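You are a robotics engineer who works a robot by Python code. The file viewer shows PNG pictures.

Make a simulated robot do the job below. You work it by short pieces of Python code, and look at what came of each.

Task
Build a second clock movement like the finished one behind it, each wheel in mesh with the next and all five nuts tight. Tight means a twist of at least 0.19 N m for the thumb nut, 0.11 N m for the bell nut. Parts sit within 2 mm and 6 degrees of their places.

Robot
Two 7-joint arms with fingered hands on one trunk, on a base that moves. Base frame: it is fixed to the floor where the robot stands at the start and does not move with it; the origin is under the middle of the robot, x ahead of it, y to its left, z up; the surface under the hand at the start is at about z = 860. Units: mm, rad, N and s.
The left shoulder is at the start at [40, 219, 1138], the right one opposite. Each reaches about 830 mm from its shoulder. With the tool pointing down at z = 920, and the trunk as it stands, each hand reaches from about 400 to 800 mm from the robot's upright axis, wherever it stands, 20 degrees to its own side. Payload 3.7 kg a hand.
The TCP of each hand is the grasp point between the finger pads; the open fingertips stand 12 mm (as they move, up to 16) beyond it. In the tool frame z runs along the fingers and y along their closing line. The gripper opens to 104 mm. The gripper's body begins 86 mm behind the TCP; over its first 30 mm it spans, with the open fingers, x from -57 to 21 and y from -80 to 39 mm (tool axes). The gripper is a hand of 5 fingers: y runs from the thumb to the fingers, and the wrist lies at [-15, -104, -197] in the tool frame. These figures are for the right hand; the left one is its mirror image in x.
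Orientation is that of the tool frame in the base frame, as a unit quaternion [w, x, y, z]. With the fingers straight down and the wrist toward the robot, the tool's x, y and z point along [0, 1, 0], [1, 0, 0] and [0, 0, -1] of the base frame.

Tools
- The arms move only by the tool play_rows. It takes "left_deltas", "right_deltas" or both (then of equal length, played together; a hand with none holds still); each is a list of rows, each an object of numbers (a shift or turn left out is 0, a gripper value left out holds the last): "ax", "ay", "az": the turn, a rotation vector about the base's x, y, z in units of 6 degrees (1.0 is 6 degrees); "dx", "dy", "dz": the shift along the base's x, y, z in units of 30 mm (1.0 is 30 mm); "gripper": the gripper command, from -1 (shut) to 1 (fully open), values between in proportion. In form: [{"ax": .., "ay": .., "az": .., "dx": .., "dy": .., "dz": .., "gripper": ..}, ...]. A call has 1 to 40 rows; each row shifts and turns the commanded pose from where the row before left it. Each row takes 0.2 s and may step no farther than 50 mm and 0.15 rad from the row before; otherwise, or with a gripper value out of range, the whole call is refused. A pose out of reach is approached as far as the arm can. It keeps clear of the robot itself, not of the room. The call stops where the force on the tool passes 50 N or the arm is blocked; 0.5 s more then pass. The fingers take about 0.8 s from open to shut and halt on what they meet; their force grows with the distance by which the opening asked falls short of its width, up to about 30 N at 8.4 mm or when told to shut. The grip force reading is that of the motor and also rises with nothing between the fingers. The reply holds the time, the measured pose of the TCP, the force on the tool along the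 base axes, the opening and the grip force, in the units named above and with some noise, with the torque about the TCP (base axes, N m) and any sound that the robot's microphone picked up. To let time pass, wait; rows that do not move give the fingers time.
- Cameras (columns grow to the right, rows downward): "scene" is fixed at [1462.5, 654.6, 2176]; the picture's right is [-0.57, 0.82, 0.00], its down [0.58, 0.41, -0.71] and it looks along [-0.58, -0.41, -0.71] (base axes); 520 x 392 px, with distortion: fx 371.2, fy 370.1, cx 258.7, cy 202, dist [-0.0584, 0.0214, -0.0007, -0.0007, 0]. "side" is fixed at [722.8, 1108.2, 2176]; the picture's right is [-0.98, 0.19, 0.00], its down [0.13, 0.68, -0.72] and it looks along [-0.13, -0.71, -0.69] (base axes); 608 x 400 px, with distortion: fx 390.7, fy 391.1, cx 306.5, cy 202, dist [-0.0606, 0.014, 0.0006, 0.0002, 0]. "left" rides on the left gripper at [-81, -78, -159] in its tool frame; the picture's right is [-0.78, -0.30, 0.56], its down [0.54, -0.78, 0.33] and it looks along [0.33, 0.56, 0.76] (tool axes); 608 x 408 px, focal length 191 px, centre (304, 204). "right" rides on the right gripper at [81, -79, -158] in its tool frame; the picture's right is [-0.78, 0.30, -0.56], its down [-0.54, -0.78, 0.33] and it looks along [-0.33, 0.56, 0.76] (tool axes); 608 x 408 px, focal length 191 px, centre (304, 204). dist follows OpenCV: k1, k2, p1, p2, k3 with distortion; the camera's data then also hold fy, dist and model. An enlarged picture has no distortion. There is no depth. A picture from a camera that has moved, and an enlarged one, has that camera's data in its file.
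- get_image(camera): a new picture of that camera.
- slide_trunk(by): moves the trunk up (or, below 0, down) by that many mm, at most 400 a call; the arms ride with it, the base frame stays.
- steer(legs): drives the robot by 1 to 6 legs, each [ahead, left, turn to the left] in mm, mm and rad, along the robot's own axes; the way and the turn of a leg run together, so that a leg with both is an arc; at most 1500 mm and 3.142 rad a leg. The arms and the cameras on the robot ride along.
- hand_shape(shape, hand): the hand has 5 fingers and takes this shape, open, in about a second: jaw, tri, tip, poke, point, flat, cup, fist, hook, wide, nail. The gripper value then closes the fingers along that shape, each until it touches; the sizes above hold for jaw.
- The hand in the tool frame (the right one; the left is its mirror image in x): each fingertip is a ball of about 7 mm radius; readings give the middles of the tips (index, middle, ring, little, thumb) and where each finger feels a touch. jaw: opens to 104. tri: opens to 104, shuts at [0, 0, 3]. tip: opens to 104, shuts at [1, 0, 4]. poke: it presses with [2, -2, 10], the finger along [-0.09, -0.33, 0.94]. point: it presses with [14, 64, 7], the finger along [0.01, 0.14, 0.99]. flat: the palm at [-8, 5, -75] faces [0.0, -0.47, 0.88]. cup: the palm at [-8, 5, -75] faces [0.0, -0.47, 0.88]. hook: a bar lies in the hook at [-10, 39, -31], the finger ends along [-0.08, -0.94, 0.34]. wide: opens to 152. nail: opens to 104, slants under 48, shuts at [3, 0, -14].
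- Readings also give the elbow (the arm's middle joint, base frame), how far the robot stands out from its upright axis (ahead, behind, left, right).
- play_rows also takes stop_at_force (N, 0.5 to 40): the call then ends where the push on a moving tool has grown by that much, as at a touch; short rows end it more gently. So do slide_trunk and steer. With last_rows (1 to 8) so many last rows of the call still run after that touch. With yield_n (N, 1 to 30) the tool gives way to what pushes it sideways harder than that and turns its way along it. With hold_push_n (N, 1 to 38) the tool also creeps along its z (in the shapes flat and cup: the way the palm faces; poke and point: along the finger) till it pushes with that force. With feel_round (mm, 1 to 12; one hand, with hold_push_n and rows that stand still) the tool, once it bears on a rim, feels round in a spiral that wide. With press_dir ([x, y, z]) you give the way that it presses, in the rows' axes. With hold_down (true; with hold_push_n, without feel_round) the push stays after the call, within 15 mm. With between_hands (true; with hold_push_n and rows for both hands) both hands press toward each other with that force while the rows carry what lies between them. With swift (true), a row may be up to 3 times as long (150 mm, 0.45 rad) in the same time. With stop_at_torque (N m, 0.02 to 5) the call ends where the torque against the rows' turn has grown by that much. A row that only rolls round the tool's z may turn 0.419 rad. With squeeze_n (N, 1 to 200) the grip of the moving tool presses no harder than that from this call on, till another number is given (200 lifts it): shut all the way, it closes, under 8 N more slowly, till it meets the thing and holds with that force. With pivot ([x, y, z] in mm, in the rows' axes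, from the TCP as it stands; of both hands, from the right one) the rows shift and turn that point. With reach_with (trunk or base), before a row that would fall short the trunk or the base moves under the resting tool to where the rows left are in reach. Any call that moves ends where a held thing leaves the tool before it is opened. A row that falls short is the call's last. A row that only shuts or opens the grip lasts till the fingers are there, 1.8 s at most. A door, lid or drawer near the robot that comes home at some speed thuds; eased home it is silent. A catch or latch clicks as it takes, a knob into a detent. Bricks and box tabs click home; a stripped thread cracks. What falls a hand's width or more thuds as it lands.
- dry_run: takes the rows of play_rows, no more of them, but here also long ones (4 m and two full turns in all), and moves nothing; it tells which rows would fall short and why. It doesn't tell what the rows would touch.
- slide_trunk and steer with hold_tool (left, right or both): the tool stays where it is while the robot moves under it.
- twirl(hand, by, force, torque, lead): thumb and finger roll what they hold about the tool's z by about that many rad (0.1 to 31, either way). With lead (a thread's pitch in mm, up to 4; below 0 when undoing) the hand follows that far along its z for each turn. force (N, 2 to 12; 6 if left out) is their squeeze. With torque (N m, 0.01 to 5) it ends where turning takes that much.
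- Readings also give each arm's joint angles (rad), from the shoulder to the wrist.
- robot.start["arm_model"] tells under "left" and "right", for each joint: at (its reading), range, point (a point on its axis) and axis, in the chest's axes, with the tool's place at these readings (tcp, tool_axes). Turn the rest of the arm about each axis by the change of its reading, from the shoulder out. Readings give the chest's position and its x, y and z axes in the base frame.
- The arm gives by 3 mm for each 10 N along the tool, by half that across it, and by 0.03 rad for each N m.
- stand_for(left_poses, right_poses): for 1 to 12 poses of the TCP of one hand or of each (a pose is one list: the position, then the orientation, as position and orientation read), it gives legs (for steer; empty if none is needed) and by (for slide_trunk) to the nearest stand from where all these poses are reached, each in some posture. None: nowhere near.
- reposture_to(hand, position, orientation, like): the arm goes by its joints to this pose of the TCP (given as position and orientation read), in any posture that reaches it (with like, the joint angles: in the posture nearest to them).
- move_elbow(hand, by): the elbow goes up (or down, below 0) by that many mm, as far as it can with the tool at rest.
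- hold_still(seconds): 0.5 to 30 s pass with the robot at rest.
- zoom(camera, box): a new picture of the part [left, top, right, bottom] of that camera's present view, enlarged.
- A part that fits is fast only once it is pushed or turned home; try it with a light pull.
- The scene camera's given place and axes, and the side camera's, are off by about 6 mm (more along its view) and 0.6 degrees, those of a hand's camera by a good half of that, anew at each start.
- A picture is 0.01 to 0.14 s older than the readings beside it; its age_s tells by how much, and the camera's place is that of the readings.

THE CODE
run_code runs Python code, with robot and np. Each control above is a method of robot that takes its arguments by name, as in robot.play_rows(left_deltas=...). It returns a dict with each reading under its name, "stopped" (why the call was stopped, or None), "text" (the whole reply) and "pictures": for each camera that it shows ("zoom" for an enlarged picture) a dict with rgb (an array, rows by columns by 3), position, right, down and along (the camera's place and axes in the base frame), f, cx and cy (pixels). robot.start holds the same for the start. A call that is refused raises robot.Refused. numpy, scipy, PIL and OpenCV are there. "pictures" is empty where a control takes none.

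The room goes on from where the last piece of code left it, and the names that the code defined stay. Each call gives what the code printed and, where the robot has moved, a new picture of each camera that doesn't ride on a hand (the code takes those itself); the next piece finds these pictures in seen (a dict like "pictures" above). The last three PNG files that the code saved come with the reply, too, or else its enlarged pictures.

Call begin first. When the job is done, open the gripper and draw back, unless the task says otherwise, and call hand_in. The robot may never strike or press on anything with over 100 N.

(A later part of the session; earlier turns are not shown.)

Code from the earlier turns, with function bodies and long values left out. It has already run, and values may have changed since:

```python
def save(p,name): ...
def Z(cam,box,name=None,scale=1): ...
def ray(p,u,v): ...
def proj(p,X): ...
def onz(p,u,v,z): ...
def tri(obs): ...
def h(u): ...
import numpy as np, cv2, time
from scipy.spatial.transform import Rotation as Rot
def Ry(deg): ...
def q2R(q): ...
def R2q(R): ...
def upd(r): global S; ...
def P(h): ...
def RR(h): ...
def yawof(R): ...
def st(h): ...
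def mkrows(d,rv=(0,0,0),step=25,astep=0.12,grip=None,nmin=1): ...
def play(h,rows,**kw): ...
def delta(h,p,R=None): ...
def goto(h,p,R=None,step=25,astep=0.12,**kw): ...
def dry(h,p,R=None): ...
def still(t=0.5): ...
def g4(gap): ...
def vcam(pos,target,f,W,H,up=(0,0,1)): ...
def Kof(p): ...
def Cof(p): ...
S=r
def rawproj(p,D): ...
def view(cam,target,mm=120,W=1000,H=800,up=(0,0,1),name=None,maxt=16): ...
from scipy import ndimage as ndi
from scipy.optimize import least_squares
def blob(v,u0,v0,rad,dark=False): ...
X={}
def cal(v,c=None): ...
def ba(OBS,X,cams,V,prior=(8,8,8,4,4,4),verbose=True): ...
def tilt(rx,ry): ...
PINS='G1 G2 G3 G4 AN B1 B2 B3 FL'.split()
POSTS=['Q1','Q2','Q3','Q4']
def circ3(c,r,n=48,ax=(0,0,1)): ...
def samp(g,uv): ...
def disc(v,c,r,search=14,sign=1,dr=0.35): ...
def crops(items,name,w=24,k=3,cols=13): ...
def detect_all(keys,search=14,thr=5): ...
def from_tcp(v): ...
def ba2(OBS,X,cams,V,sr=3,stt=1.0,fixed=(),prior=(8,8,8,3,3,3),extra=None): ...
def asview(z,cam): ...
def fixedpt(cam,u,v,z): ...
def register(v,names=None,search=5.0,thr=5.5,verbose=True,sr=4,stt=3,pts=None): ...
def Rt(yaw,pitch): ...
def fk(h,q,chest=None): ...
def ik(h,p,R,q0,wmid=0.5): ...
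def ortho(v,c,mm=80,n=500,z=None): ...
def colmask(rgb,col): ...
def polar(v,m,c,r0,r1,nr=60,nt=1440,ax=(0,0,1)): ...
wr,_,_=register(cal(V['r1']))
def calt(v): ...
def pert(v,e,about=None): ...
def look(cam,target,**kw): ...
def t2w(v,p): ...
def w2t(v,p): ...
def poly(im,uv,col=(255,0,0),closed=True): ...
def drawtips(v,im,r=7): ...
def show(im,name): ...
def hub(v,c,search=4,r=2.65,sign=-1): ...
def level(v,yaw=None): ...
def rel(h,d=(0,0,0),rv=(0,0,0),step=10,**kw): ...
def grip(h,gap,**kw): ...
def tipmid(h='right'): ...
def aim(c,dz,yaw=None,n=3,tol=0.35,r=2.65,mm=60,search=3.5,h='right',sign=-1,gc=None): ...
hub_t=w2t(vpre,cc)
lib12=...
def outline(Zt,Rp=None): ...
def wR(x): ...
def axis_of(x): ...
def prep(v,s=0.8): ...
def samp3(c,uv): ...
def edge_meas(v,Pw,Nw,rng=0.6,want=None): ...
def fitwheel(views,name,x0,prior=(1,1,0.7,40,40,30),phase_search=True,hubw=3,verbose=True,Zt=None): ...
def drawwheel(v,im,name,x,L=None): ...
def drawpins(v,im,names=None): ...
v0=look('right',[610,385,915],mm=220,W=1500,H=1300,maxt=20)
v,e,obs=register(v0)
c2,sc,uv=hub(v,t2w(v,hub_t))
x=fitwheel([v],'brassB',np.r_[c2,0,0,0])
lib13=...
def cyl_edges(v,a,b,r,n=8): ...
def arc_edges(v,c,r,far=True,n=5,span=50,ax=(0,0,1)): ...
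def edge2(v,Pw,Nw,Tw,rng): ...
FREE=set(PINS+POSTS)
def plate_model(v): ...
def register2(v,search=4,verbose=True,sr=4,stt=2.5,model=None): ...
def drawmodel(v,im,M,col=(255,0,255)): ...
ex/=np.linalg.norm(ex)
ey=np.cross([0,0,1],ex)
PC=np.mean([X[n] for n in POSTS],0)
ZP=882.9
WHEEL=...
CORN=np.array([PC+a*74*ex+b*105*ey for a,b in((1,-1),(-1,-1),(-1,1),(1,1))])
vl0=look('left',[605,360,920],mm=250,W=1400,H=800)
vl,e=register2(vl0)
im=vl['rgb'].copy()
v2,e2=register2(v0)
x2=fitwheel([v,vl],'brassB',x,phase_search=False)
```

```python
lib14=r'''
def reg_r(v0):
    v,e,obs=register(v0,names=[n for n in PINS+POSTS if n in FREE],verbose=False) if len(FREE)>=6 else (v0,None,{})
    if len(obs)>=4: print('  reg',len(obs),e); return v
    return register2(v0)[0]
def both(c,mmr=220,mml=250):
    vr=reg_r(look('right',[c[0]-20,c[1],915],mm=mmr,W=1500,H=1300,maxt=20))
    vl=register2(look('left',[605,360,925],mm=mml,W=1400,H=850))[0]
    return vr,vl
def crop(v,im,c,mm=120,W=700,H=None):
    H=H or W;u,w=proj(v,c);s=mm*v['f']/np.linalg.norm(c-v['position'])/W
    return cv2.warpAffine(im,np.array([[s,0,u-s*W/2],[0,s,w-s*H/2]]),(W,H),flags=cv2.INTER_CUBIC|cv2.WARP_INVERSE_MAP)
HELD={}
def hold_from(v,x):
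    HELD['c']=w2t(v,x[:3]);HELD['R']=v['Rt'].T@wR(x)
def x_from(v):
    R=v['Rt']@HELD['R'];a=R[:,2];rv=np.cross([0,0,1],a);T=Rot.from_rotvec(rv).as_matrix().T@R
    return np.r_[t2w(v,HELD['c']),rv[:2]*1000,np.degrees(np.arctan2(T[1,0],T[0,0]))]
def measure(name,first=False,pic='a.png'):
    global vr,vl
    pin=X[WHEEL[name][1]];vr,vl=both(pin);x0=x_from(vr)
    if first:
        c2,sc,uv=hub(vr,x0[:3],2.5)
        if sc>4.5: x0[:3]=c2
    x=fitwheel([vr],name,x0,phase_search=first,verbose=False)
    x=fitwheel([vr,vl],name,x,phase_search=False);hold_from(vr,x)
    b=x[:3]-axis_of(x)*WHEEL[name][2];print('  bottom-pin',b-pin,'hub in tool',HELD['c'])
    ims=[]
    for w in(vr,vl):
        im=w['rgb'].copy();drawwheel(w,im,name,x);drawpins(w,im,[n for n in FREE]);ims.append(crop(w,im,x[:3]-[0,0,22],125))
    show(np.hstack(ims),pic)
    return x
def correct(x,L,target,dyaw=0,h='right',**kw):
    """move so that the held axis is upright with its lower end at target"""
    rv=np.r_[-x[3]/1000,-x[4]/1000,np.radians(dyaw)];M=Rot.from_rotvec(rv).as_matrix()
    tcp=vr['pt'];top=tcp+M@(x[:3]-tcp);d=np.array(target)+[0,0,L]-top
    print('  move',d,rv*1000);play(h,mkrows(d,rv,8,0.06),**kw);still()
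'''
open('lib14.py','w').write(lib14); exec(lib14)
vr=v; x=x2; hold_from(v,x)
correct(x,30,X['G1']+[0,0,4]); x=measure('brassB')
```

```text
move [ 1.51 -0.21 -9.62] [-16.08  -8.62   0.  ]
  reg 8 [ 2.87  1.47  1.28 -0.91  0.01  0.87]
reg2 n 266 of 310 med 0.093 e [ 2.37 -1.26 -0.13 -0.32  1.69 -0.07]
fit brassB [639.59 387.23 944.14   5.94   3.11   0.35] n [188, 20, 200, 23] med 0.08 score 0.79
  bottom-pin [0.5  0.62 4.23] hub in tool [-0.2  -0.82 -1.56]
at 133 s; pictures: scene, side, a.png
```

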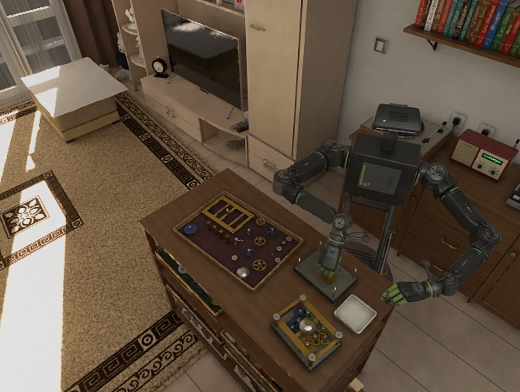

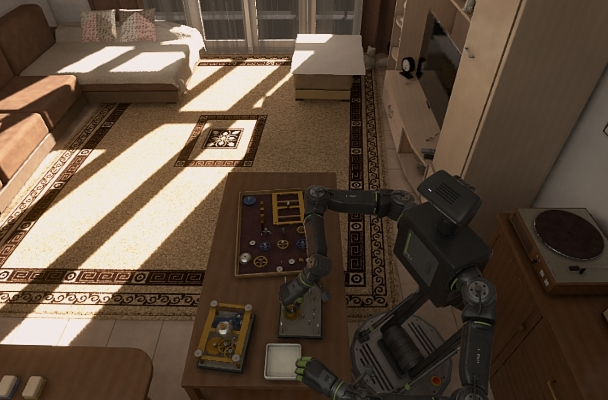

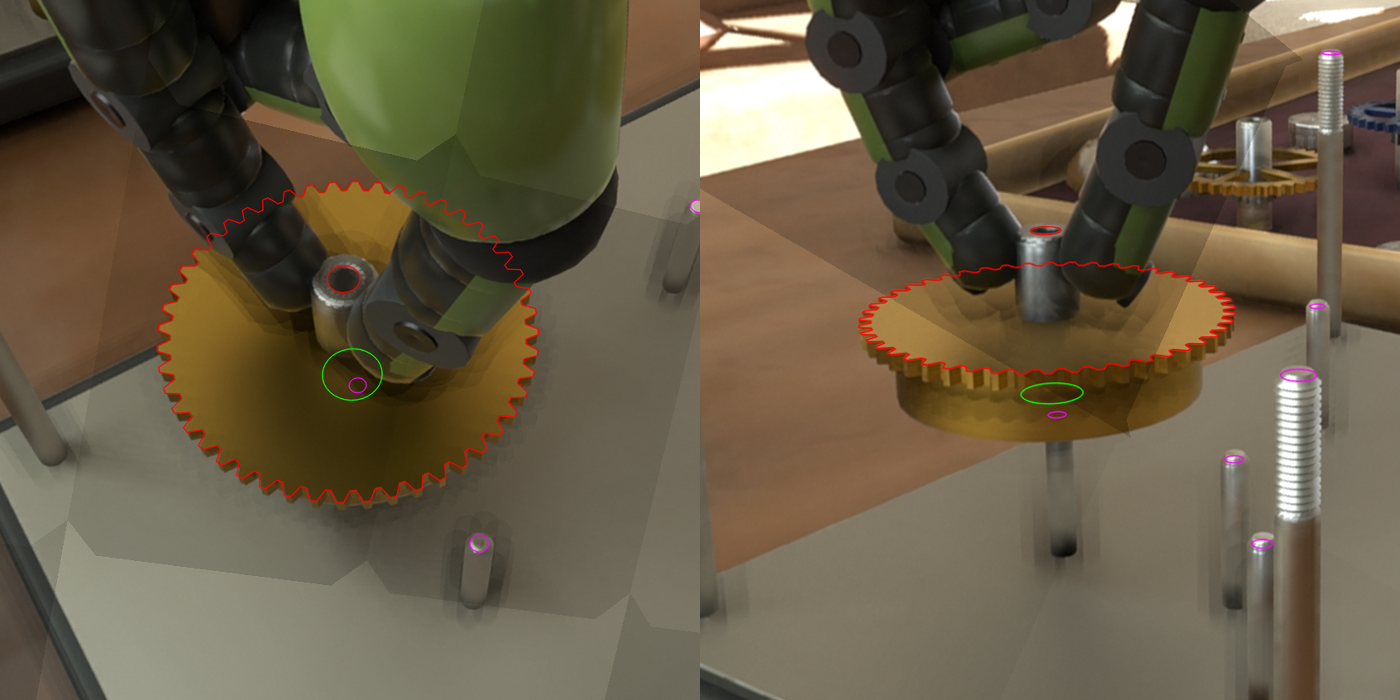

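```python
correct(x,30,X['G1']+[0,0,2.5]); x=measure('brassB')
b=x[:3]-axis_of(x)*30-X['G1']
if np.linalg.norm(b[:2])<0.7:
    z0=P('right')[2]
    r=play('right',mkrows([-b[0],-b[1],-2],step=1)+mkrows([0,0,-31],step=1.2),stop_at_force=3); st('right'); print('went',z0-P('right')[2],'expected',b[2]+27)
    x=measure('brassB')
```

```text
move [-0.59 -0.45 -1.73] [-5.94 -3.11  0.  ]
  reg 8 [ 2.43  2.21 -0.1  -2.25  0.46 -0.04]
reg2 n 273 of 310 med 0.102 e [ 2.24 -1.14  0.07 -0.34  1.74 -0.14]
fit brassB [638.15 386.25 942.57   6.98   0.9    0.28] n [190, 18, 198, 24] med 0.07 score 0.80
  bottom-pin [-0.87 -0.32  2.66] hub in tool [-0.2  -0.81 -1.53]
at 134 s; pictures: scene, side, a.png
```

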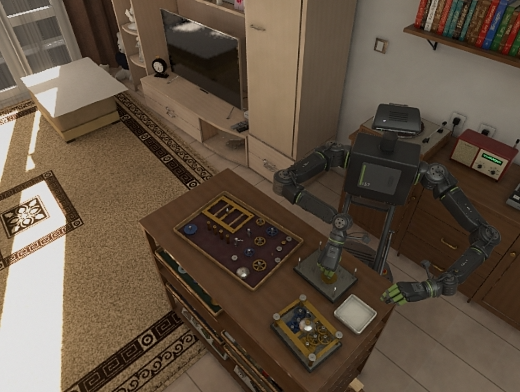

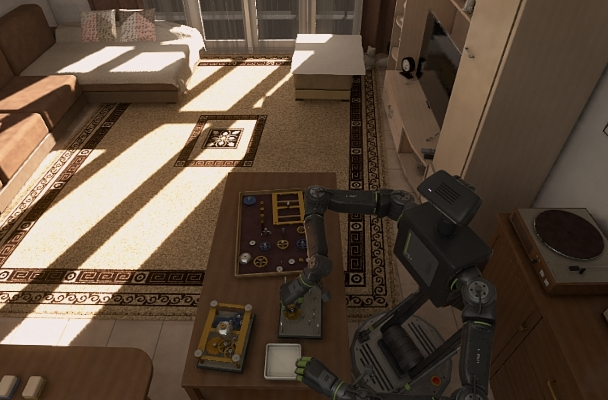

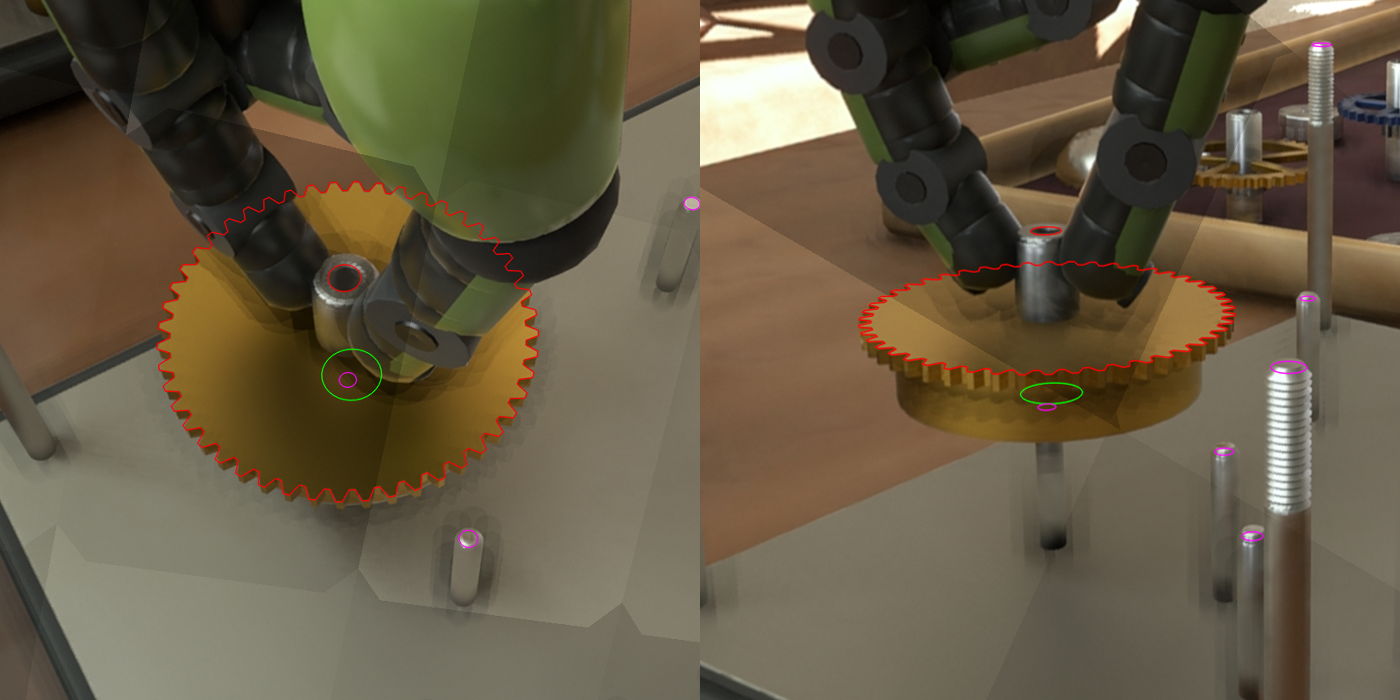

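```python
for i in range(3):
    b=x[:3]-axis_of(x)*30-X['G1']
    if np.linalg.norm(b[:2])<0.35: break
    d=np.r_[-b[:2]*0.6,0]; p0=P('right'); rel('right',d); still(); print('cmd',d,'read',P('right')-p0); x0=x; x=measure('brassB'); print('true',x[:5]-x0[:5])
```

```text
cmd [0.52 0.19 0.  ] read [0.7 2.  1.2]
  reg 8 [ 2.93 -0.42  0.31 -0.25  0.29 -0.67]
reg2 n 265 of 310 med 0.097 e [ 2.04 -1.34  0.15 -0.36  1.7  -0.17]
fit brassB [639.29 386.97 943.25  16.93  17.86  -1.02] n [95, 21, 126, 23] med 0.14 score -0.06
  bottom-pin [-0.24  0.69  3.35] hub in tool [-0.64 -0.65 -1.72]
true [ 1.14  0.71  0.68  9.95 16.96]
cmd [ 0.14 -0.41  0.  ] read [ 0.1 -0.1 -0.1]
  reg 8 [ 2.79 -0.01  0.36 -0.25  0.31 -0.66]
reg2 n 267 of 310 med 0.101 e [ 2.51 -1.47 -0.02 -0.32  1.63 -0.07]
fit brassB [639.38 386.84 943.12  12.18  27.39  -1.38] n [108, 22, 120, 24] med 0.14 score -0.01
  bottom-pin [-0.44  0.41  3.22] hub in tool [-0.64 -0.63 -1.68]
true [ 0.09 -0.13 -0.13 -4.75  9.53]
cmd [ 0.26 -0.25  0.  ] read [-0.2 -0.7 -1.6]
  reg 8 [ 3.94  2.2   0.73 -1.17  0.96  0.27]
reg2 n 270 of 310 med 0.104 e [ 2.61 -1.29 -0.11 -0.29  1.59 -0.01]
fit brassB [639.18 386.36 942.95   9.93   4.61  -0.68] n [109, 20, 136, 22] med 0.14 score -0.09
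  bottom-pin [ 0.05 -0.13  3.04] hub in tool [-0.35 -0.77 -1.83]
true [ -0.19  -0.48  -0.17  -2.25 -22.77]
at 137 s; pictures: scene, side, a.png
```

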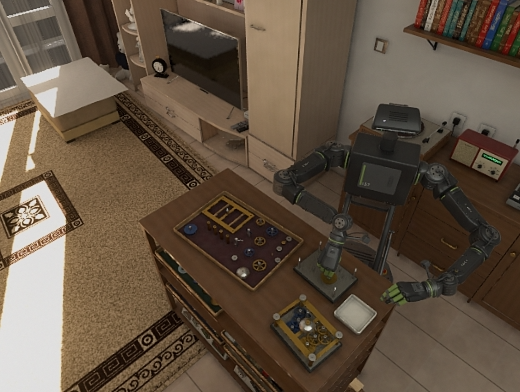

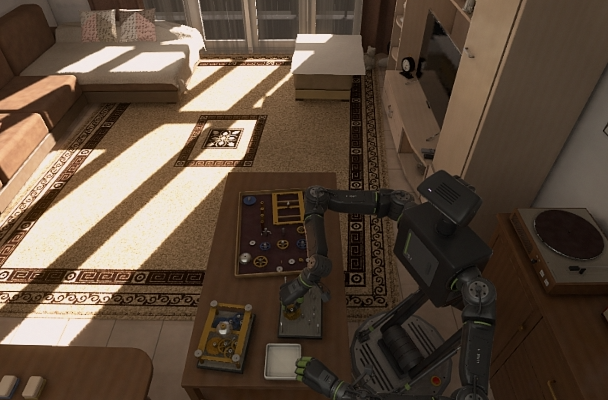

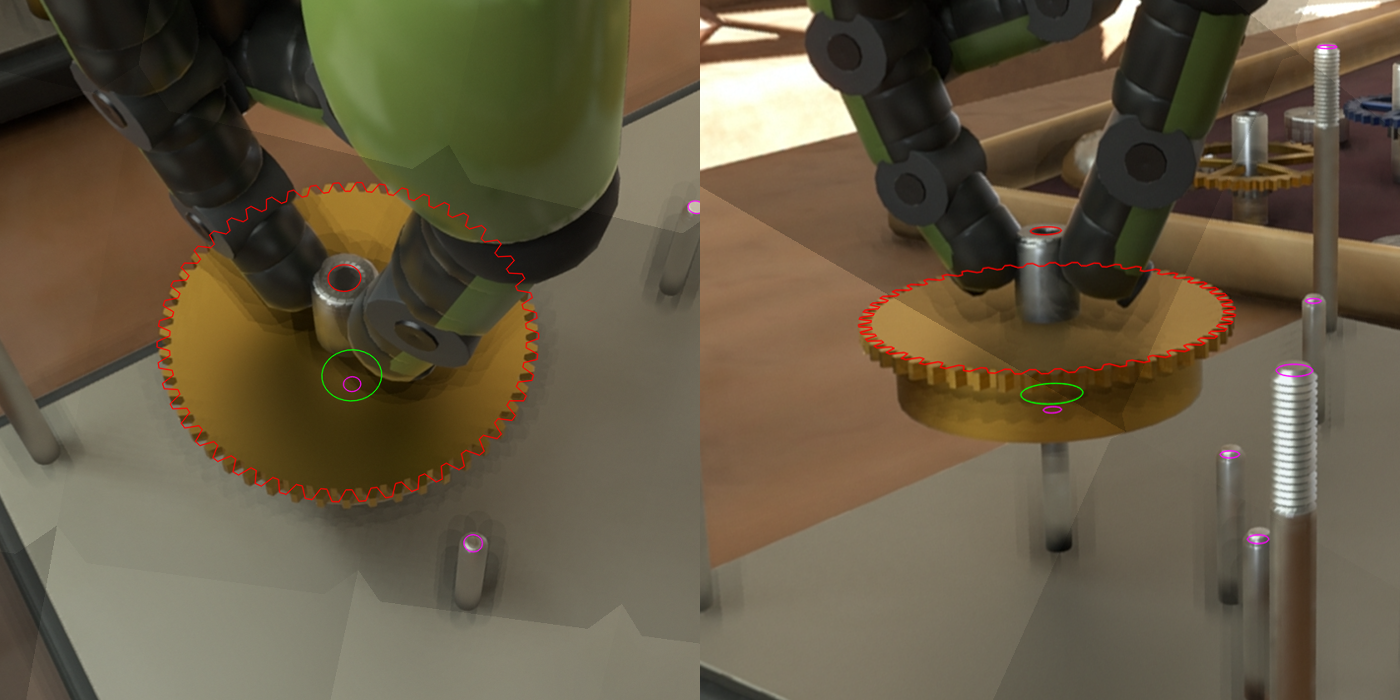

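```python
x=measure('brassB',first=True); st('right'); print(S['right_fingertips'],S.get('right_touch'))
```

```text
reg 8 [ 4.03  2.55  0.56 -1.16  0.96  0.27]
reg2 n 269 of 310 med 0.106 e [ 2.64 -1.13  0.03 -0.31  1.62 -0.  ]
fit brassB [639.57 386.02 942.35  11.65  13.16   2.08] n [184, 20, 174, 19] med 0.09 score 0.56
  bottom-pin [ 0.19 -0.42  2.44] hub in tool [-0.74 -0.46 -1.21]
right p [639.6 386.7 940.4] yaw 10.3 zaxis [0.007, -0.026, -1.0] F [-0.06, 0.14, -1.42] T [0.02, 0.0, 0.04] gap 9.7 gf 7.2 t 137.0
[[0.8, 11.3, 2.7], [-8.2, -2.7, -58.1], [-24.8, -2.9, -65.2], [-36.6, -6.2, -70.4], [0.3, -11.1, 3.3]] [[0.8, 6.0, 3.3], None, None, None, [-0.9, -4.6, 3.1]]
at 137 s; pictures: a.png
```

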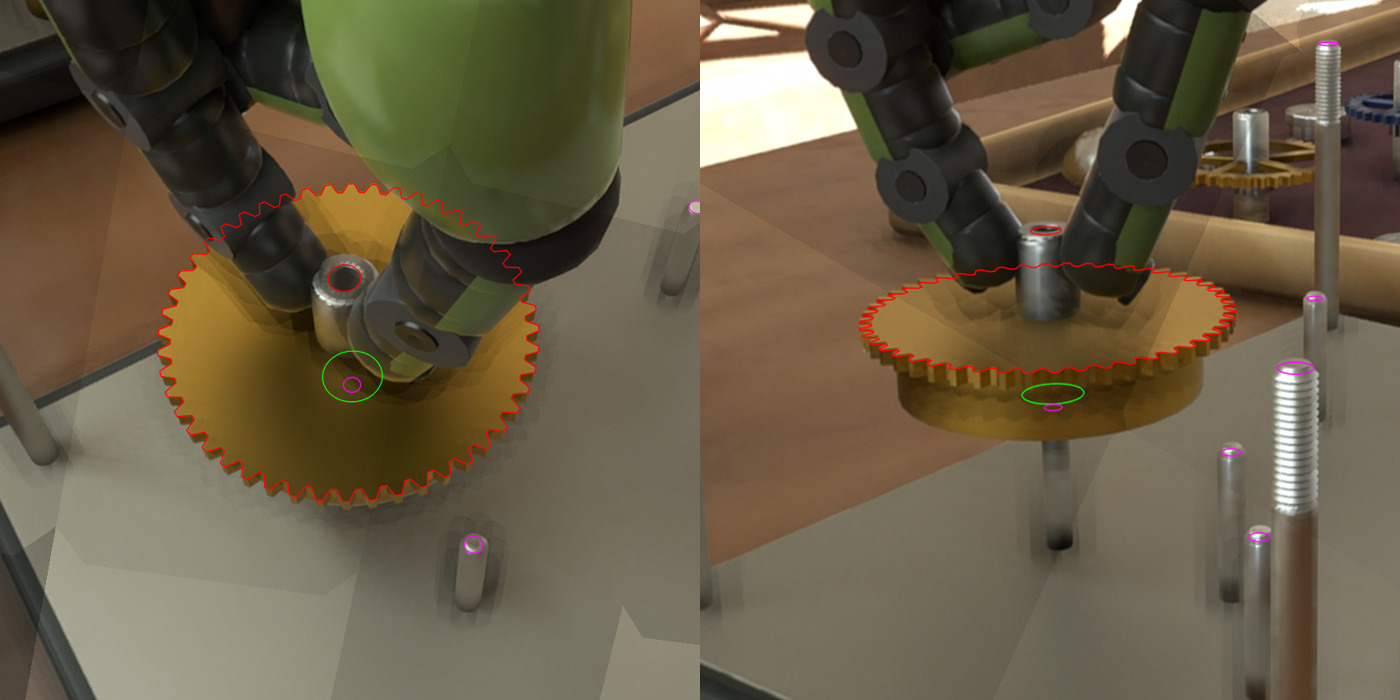

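```python
lib15=r'''
def wscore(x,views,name,d=0.3):
    pts,nr=OUT[name];R=wR(x);Pw=x[:3]+pts@R.T;Nw=nr@R.T;s=0
    for v in views:
        c=prep(v);df=samp3(c,proj(v,Pw-d*Nw))-samp3(c,proj(v,Pw+d*Nw))
        q=(df[:,0]+df[:,1]-df[:,2]) if not name.startswith('blue') else (df[:,2]*1.5-df[:,0]*1.2)
        s+=np.tanh(q/25).mean()
    return s
OUT={n:(outline(w[0])[0]-[0,0,15],outline(w[0])[1]) for n,w in WHEEL.items()}
def measure(name,pic='a.png',hubfind=True):
    global vr,vl
    pin=X[WHEEL[name][1]];vr,vl=both(pin);x0=x_from(vr)
    c2,sc,uv=hub(vr,x0[:3],2.5)
    if sc>4.5 and hubfind: x0[:3]=c2
    x=fitwheel([vr],name,x0,verbose=False)
    u=x[:3]-vr['position'];u/=np.linalg.norm(u);ts=np.arange(-2.5,2.51,0.2)
    sc=[wscore(x+np.r_[t*u,0,0,0],[vl],name,0.35) for t in ts];x=x+np.r_[ts[np.argmax(sc)]*u,0,0,0]
    x=fitwheel([vr,vl],name,x,phase_search=False);hold_from(vr,x)
    b=x[:3]-axis_of(x)*WHEEL[name][2];print('  bottom-pin',b-pin,'above seat %.1f'%(b[2]-ZP),'hub in tool',HELD['c'])
    ims=[]
    for w in(vr,vl):
        im=w['rgb'].copy();drawwheel(w,im,name,x);drawpins(w,im,[n for n in FREE]);ims.append(crop(w,im,x[:3]-[0,0,22],125))
    show(np.hstack(ims),pic)
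    return x
'''
open('lib15.py','w').write(lib15); exec(lib15)
z0=P('right')[2]
r=play('right',mkrows([0,0,-33],step=1.2),stop_at_force=3); st('right'); print('went',z0-P('right')[2])
FREE.discard('G1'); x=measure('brassB')
```

```text
STOPPED: stopped in row 6 (right hand): the force on the tool changed by as much as was asked; the commanded pose now lies on the row's line, as far along as the tool got
  >> stopped in row 6 (right hand): the force on the tool changed by as much as was asked; the commanded pose now lies on the row's line, as far along as the tool got
right p [640.1 386.3 938.8] yaw 10.3 zaxis [0.007, -0.026, -1.0] F [0.5, -0.7, -0.5] T [0.01, 0.01, 0.05] gap 10.3 gf 7.0 t 138.7
went 1.6000000000000227
  reg 8 [ 3.6   2.32 -0.67 -0.05  0.13  0.47]
reg2 n 261 of 294 med 0.090 e [ 2.2  -1.61  0.18 -0.46  1.73 -0.21]
fit brassB [640.11 385.78 941.    17.75  16.6    8.74] n [194, 20, 196, 21] med 0.08 score 0.75
  bottom-pin [ 0.62 -0.47  1.09] above seat 28.1 hub in tool [-0.48 -0.42 -2.05]
at 139 s; pictures: scene, side, a.png
```

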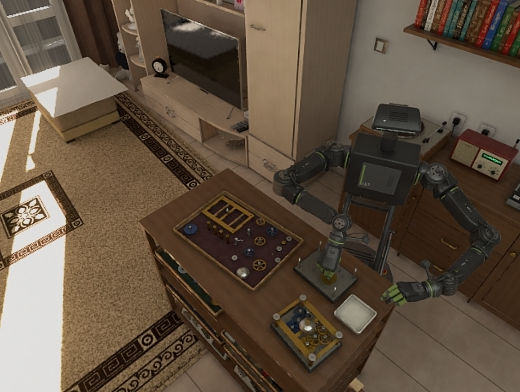

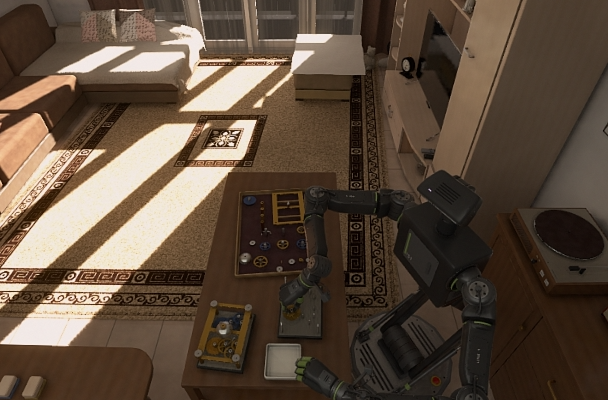

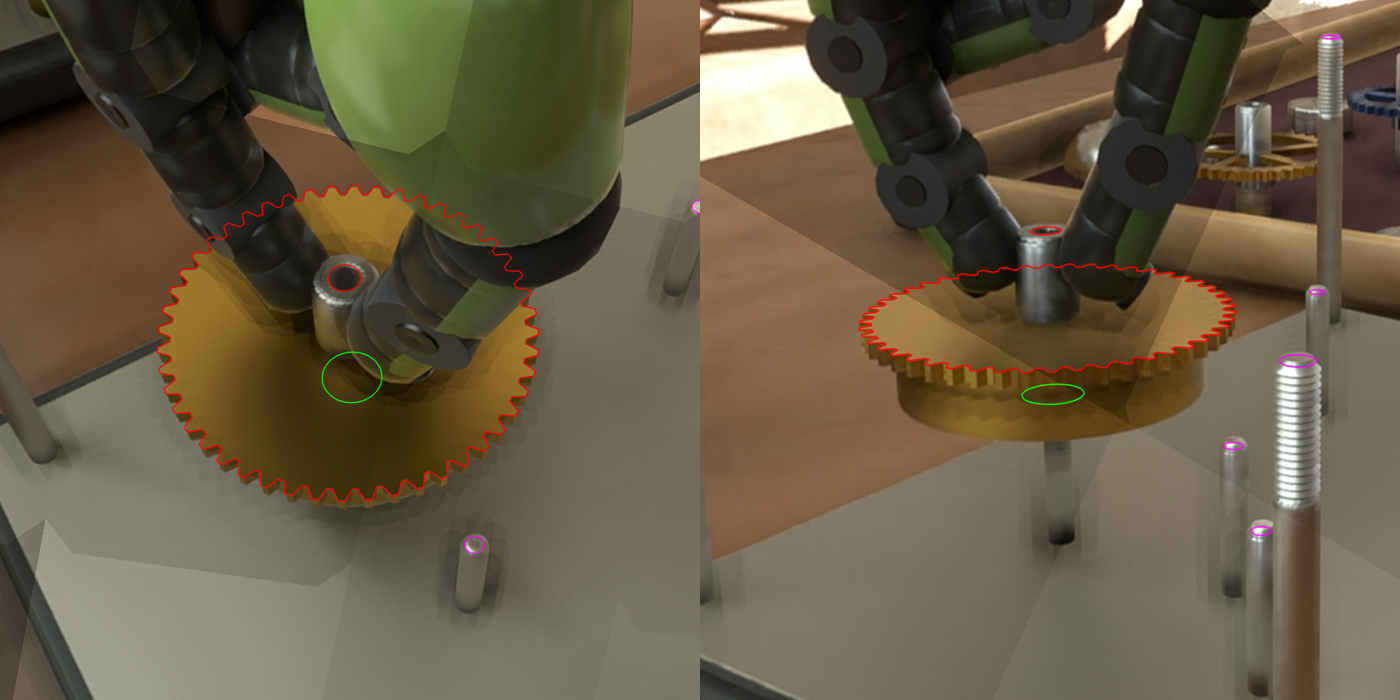

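```python
rel('right',[-0.62,0.47,0],step=0.3); still(); st('right')
x=measure('brassB')
```

```text
right p [640.  388.2 937.7] yaw 10.3 zaxis [0.008, -0.028, -1.0] F [0.33, -0.43, 0.44] T [-0.02, 0.0, 0.02] gap 10.3 gf 6.7 t 140.2
  reg 8 [ 3.92  1.84  1.14 -1.02  1.6   0.22]
reg2 n 257 of 294 med 0.103 e [ 2.44 -1.62  0.01 -0.35  1.43 -0.11]
fit brassB [639.6  386.63 941.17  -7.41   2.28   8.76] n [191, 20, 198, 24] med 0.07 score 0.79
  bottom-pin [ 0.54 -0.38  1.26] above seat 28.3 hub in tool [-0.42 -0.48 -2.32]
at 140 s; pictures: scene, side, a.png
```

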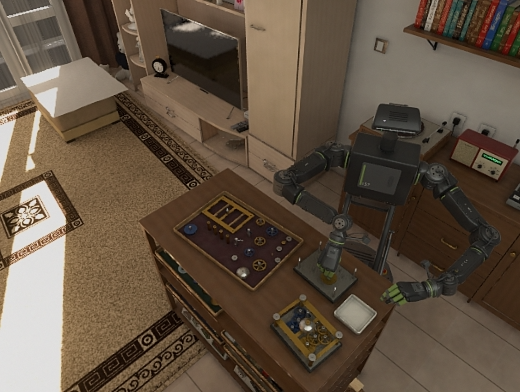

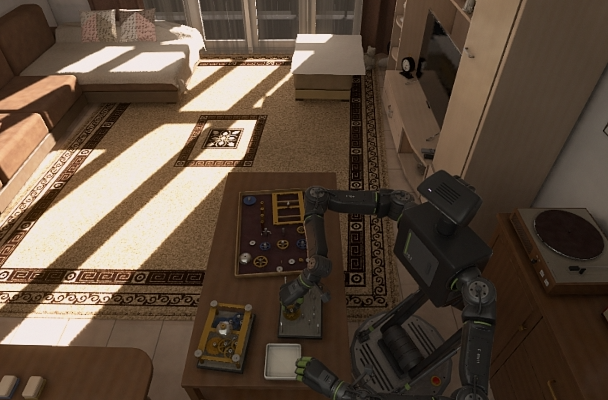

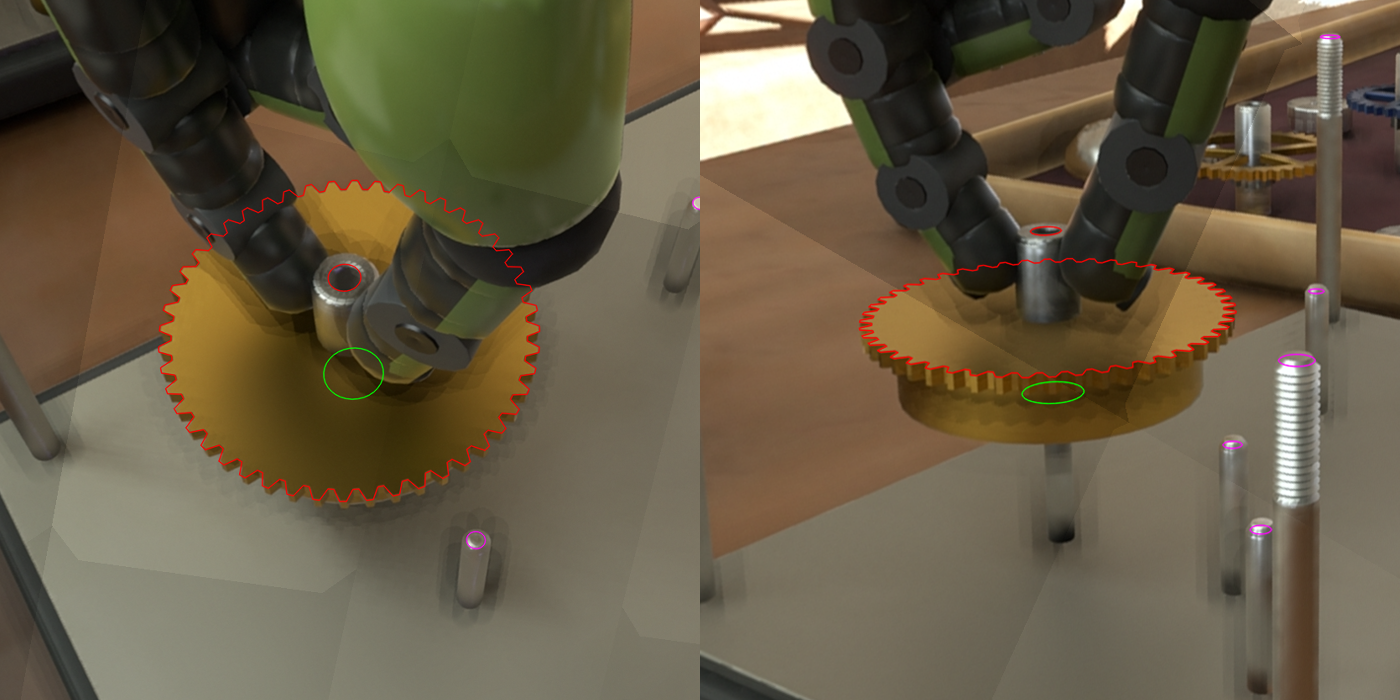

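```python
def bot(x,name): return x[:3]-axis_of(x)*WHEEL[name][2]-X[WHEEL[name][1]]
rel('right',[0,0,3.5],step=1); still(); st('right'); x=measure('brassB')
for i in range(3):
    b=bot(x,'brassB'); d=np.r_[-b[:2]*0.8,-0.8]; rel('right',d); still(); x0=x; x=measure('brassB'); print('cmd',d,'true',bot(x,'brassB')-b,x[3:5]-x0[3:5]); st('right')
```

```text
right p [638.3 387.2 942. ] yaw 10.3 zaxis [0.008, -0.028, -1.0] F [0.21, 0.19, -1.25] T [0.02, -0.01, -0.02] gap 10.3 gf 7.0 t 141.7
  reg 8 [3.6  2.45 0.02 0.02 0.75 0.37]
reg2 n 256 of 294 med 0.107 e [ 2.65 -1.61 -0.01 -0.28  1.41 -0.03]
fit brassB [639.31 386.44 943.62   5.26  13.88  16.06] n [192, 20, 197, 23] med 0.08 score 0.77
  bottom-pin [-0.1  -0.19  3.71] above seat 30.7 hub in tool [-0.33 -0.52 -1.83]
  reg 8 [ 2.76  1.83  0.14  0.45  0.18 -0.34]
reg2 n 257 of 294 med 0.099 e [ 2.49 -1.07  0.07 -0.29  1.62 -0.07]
fit brassB [639.39 386.91 942.94   6.14  15.06  16.07] n [195, 20, 195, 23] med 0.08 score 0.78
  bottom-pin [-0.05  0.31  3.02] above seat 30.0 hub in tool [-0.38 -0.5  -1.79]
cmd [ 0.08  0.15 -0.8 ] true [ 0.05  0.5  -0.68] [0.88 1.17]
right p [640.1 387.3 940.9] yaw 10.3 zaxis [0.007, -0.026, -1.0] F [-0.09, 0.25, -1.57] T [0.0, -0.01, 0.04] gap 10.3 gf 7.0 t 142.7
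  reg 8 [ 4.18  0.45  2.33 -0.36  1.16 -0.4 ]
reg2 n 261 of 294 med 0.108 e [ 2.74 -1.58 -0.17 -0.27  1.49  0.04]
fit brassB [639.35 386.22 941.9    6.85  14.77  16.05] n [195, 20, 195, 23] med 0.07 score 0.78
  bottom-pin [-0.08 -0.36  1.99] above seat 29.0 hub in tool [-0.34 -0.51 -1.82]
cmd [ 0.04 -0.25 -0.8 ] true [-0.03 -0.67 -1.04] [ 0.71 -0.29]
right p [640.4 387.1 939. ] yaw 10.3 zaxis [0.007, -0.026, -1.0] F [0.14, -0.14, -1.55] T [-0.01, 0.02, -0.01] gap 10.3 gf 6.5 t 144.0
  reg 8 [ 3.01  1.16  0.34 -0.46  0.08  1.65]
reg2 n 260 of 294 med 0.111 e [ 2.56 -1.41 -0.16 -0.24  1.53 -0.04]
fit brassB [639.43 386.69 941.26   5.81  14.53  16.06] n [190, 22, 189, 24] med 0.07 score 0.78
  bottom-pin [0.01 0.08 1.35] above seat 28.4 hub in tool [-0.39 -0.5  -1.75]
cmd [ 0.06  0.29 -0.8 ] true [ 0.09  0.44 -0.64] [-1.05 -0.24]
right p [641.6 387.4 939.2] yaw 10.3 zaxis [0.007, -0.026, -1.0] F [0.26, 0.07, -1.46] T [-0.01, 0.0, -0.01] gap 10.3 gf 6.9 t 145.0
at 145 s; pictures: scene, side, a.png
```

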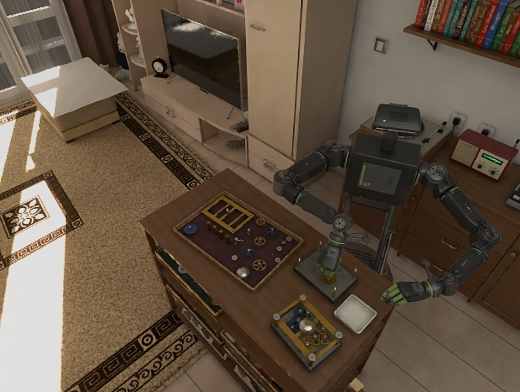

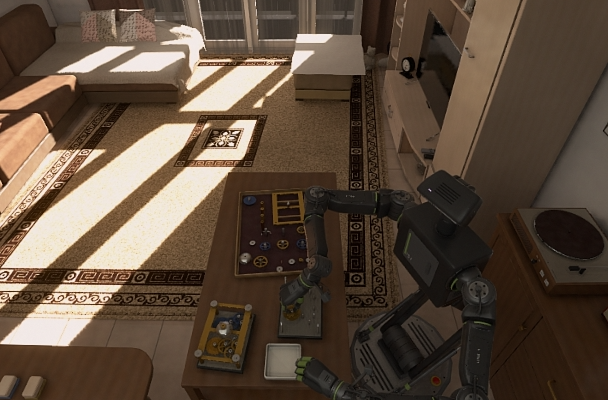

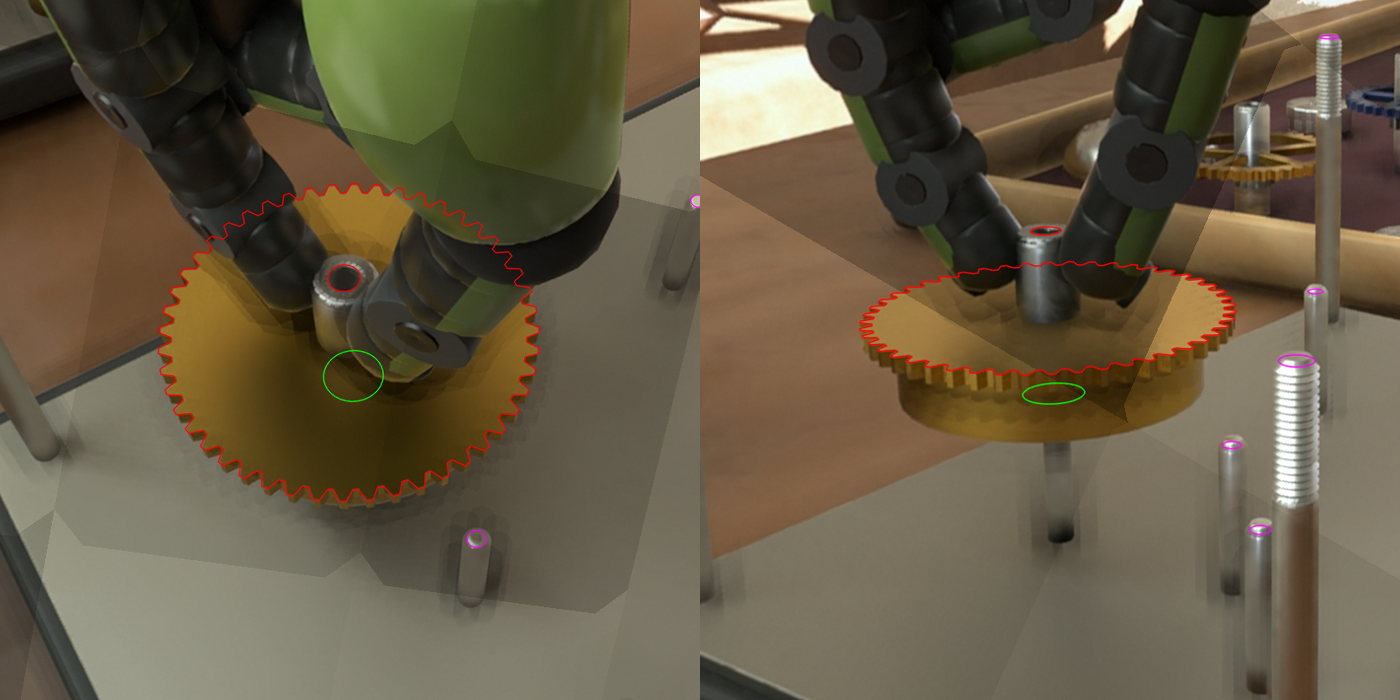

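```python
play('right',mkrows([0,0,-2.0],step=0.5),stop_at_force=3); still(); st('right'); x=measure('brassB')
```

```text
right p [639.5 386.3 937.8] yaw 10.3 zaxis [0.008, -0.028, -1.0] F [-0.05, 0.05, -1.69] T [0.03, 0.0, 0.01] gap 10.3 gf 6.8 t 146.6
  reg 8 [ 3.36  2.4  -0.04 -0.23 -0.08 -1.02]
reg2 n 265 of 294 med 0.106 e [ 2.89 -1.42  0.15 -0.36  1.46 -0.03]
fit brassB [638.65 385.9  939.5   31.74   9.91  15.93] n [198, 21, 198, 21] med 0.08 score 0.73
  bottom-pin [-0.64  0.07 -0.4 ] above seat 26.6 hub in tool [-0.43 -0.52 -1.75]
at 147 s; pictures: scene, side, a.png
```

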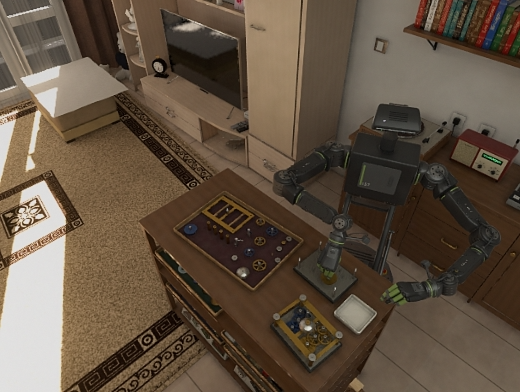

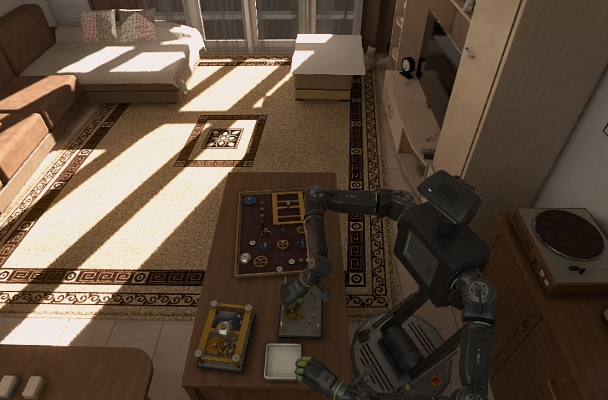

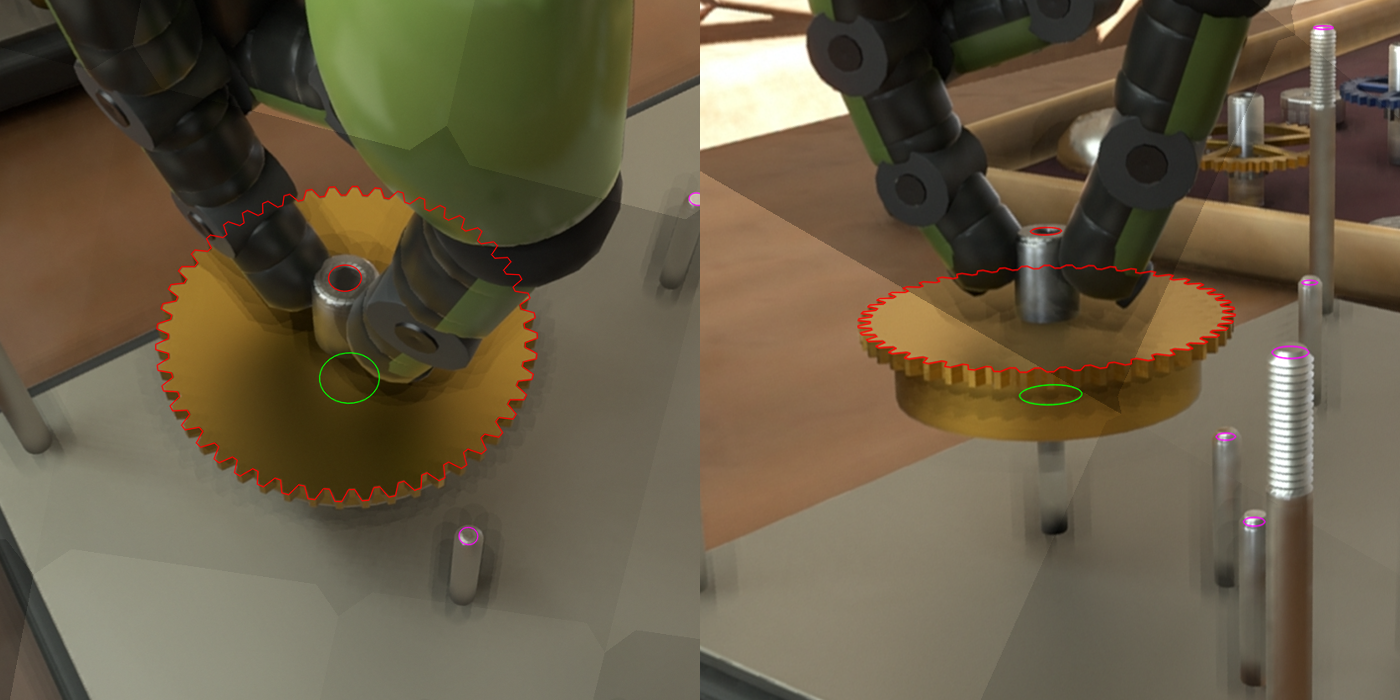

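```python
d=X['G1']-x[:3]
play('right',mkrows([d[0]*.7,d[1]*.7,-3],step=0.7)+mkrows([0,0,-26],step=1.2),stop_at_force=4); still(); st('right'); x=measure('brassB')
```

```text
STOPPED: stopped in row 27 (right hand): the force on the tool changed by as much as was asked; the commanded pose now lies on the row's line, as far along as the tool got
  >> stopped in row 27 (right hand): the force on the tool changed by as much as was asked; the commanded pose now lies on the row's line, as far along as the tool got
right p [637.8 387.2 910.9] yaw 10.3 zaxis [0.008, -0.028, -1.0] F [-1.11, 0.7, 0.91] T [0.02, -0.02, 0.01] gap 8.5 gf 6.8 t 153.2
  reg 8 [3.49 1.09 0.64 0.57 1.74 0.84]
reg2 n 254 of 294 med 0.112 e [ 2.92 -1.37 -0.23 -0.27  1.41 -0.06]
fit brassB [638.62 386.99 913.31   4.69  16.37  17.36] n [186, 16, 158, 23] med 0.09 score 0.78
  bottom-pin [ -0.87   0.35 -26.6 ] above seat 0.4 hub in tool [-1.01 -1.06 -2.07]
at 153 s; pictures: scene, side, a.png
```

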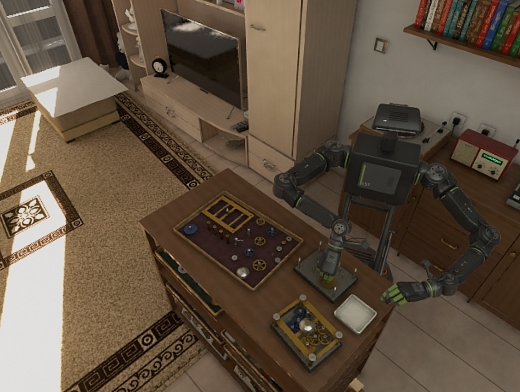

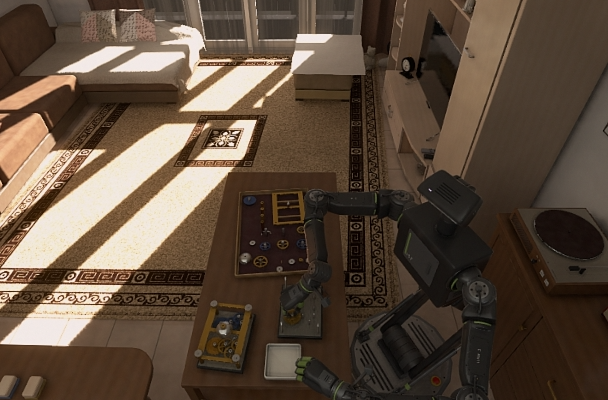

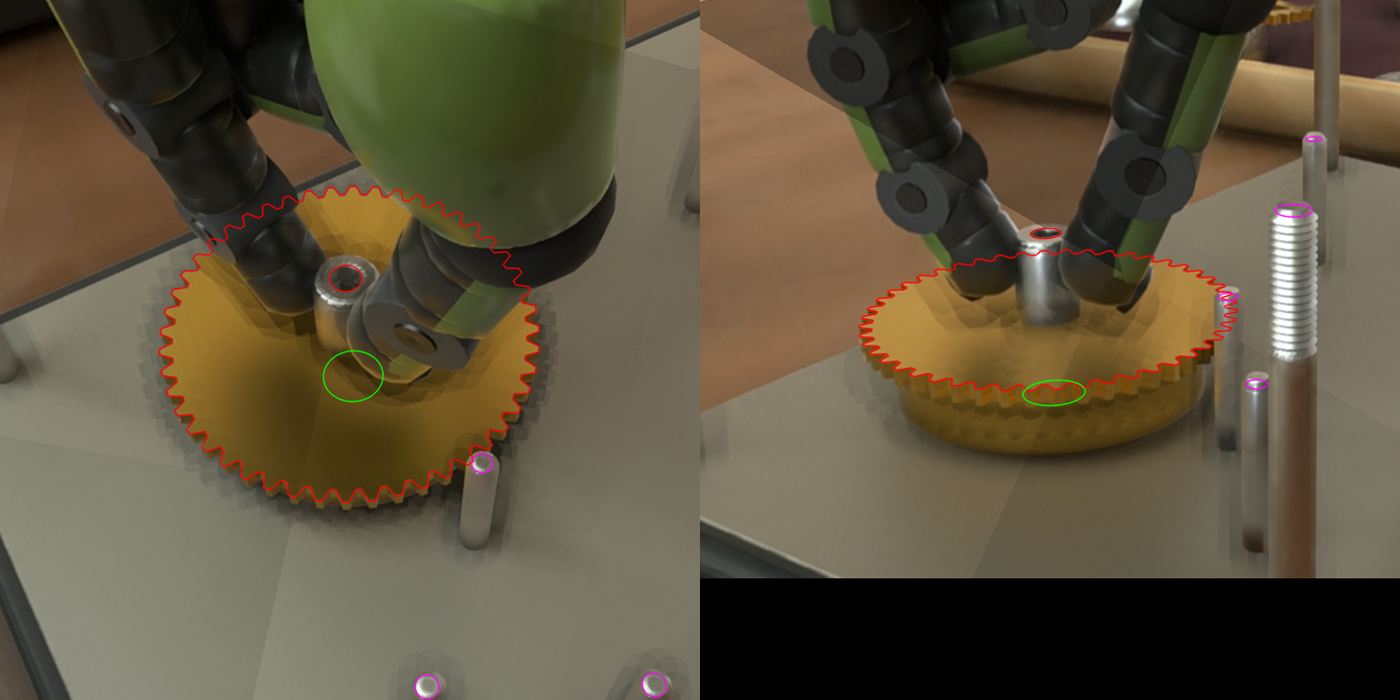

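```python
lib16=r'''
SEAT={}
def release(gap=21,up=25):
    grip('right',gap);still();play('right',mkrows([0,0,up],step=3),stop_at_force=5)
def seatview(c,dz=75,yaw=None):
    global vr,vl
    goto('right',[c[0]+15,c[1]-30,max(c[2]+dz,985)],Ry(yawof(RR('right')) if yaw is None else yaw));still()
    vr=reg_r(look('right',[600,365,915],mm=260,W=1700,H=1400,maxt=20,up=(1,0,0)))
    vl=register2(look('left',[605,360,915],mm=250,W=1400,H=850))[0]
def seatfit(names,pic='a.png',draw=True):
    ims=[w['rgb'].copy() for w in(vr,vl)]
    for n in names:
        pin=X[WHEEL[n][1]];x0=np.r_[pin[:2],ZP+WHEEL[n][2],0,0,0]
        x=fitwheel([vr],n,x0,verbose=False,prior=(1,1,.5,25,25,30));x=fitwheel([vr,vl],n,x,phase_search=False,verbose=False);SEAT[n]=x
        print(n,'top-place',x[:3]-x0[:3],'tilt',x[3:5],'phase %.2f'%x[5],'score %.2f'%wscore(x,[vr,vl],n))
        if draw:
            for w,im in zip((vr,vl),ims): drawwheel(w,im,n,x)
    c=np.mean([SEAT[n][:3] for n in names],0)-[0,0,15]
    show(np.hstack([crop(w,im,c,135) for w,im in zip((vr,vl),ims)]),pic)
'''
open('lib16.py','w').write(lib16); exec(lib16)
release(); seatview(x[:3]); seatfit(['brassB'])
```

```text
reg 11 [-0.06 -0.32  1.99 -0.42  0.45  0.24]
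reg2 n 263 of 302 med 0.107 e [ 4.58 -1.42  0.2  -0.22  1.    0.47]
brassB top-place [-0.47 -0.14  0.41] tilt [2.56 0.55] phase 2.37 score 1.52
at 159 s; pictures: scene, side, a.png
```

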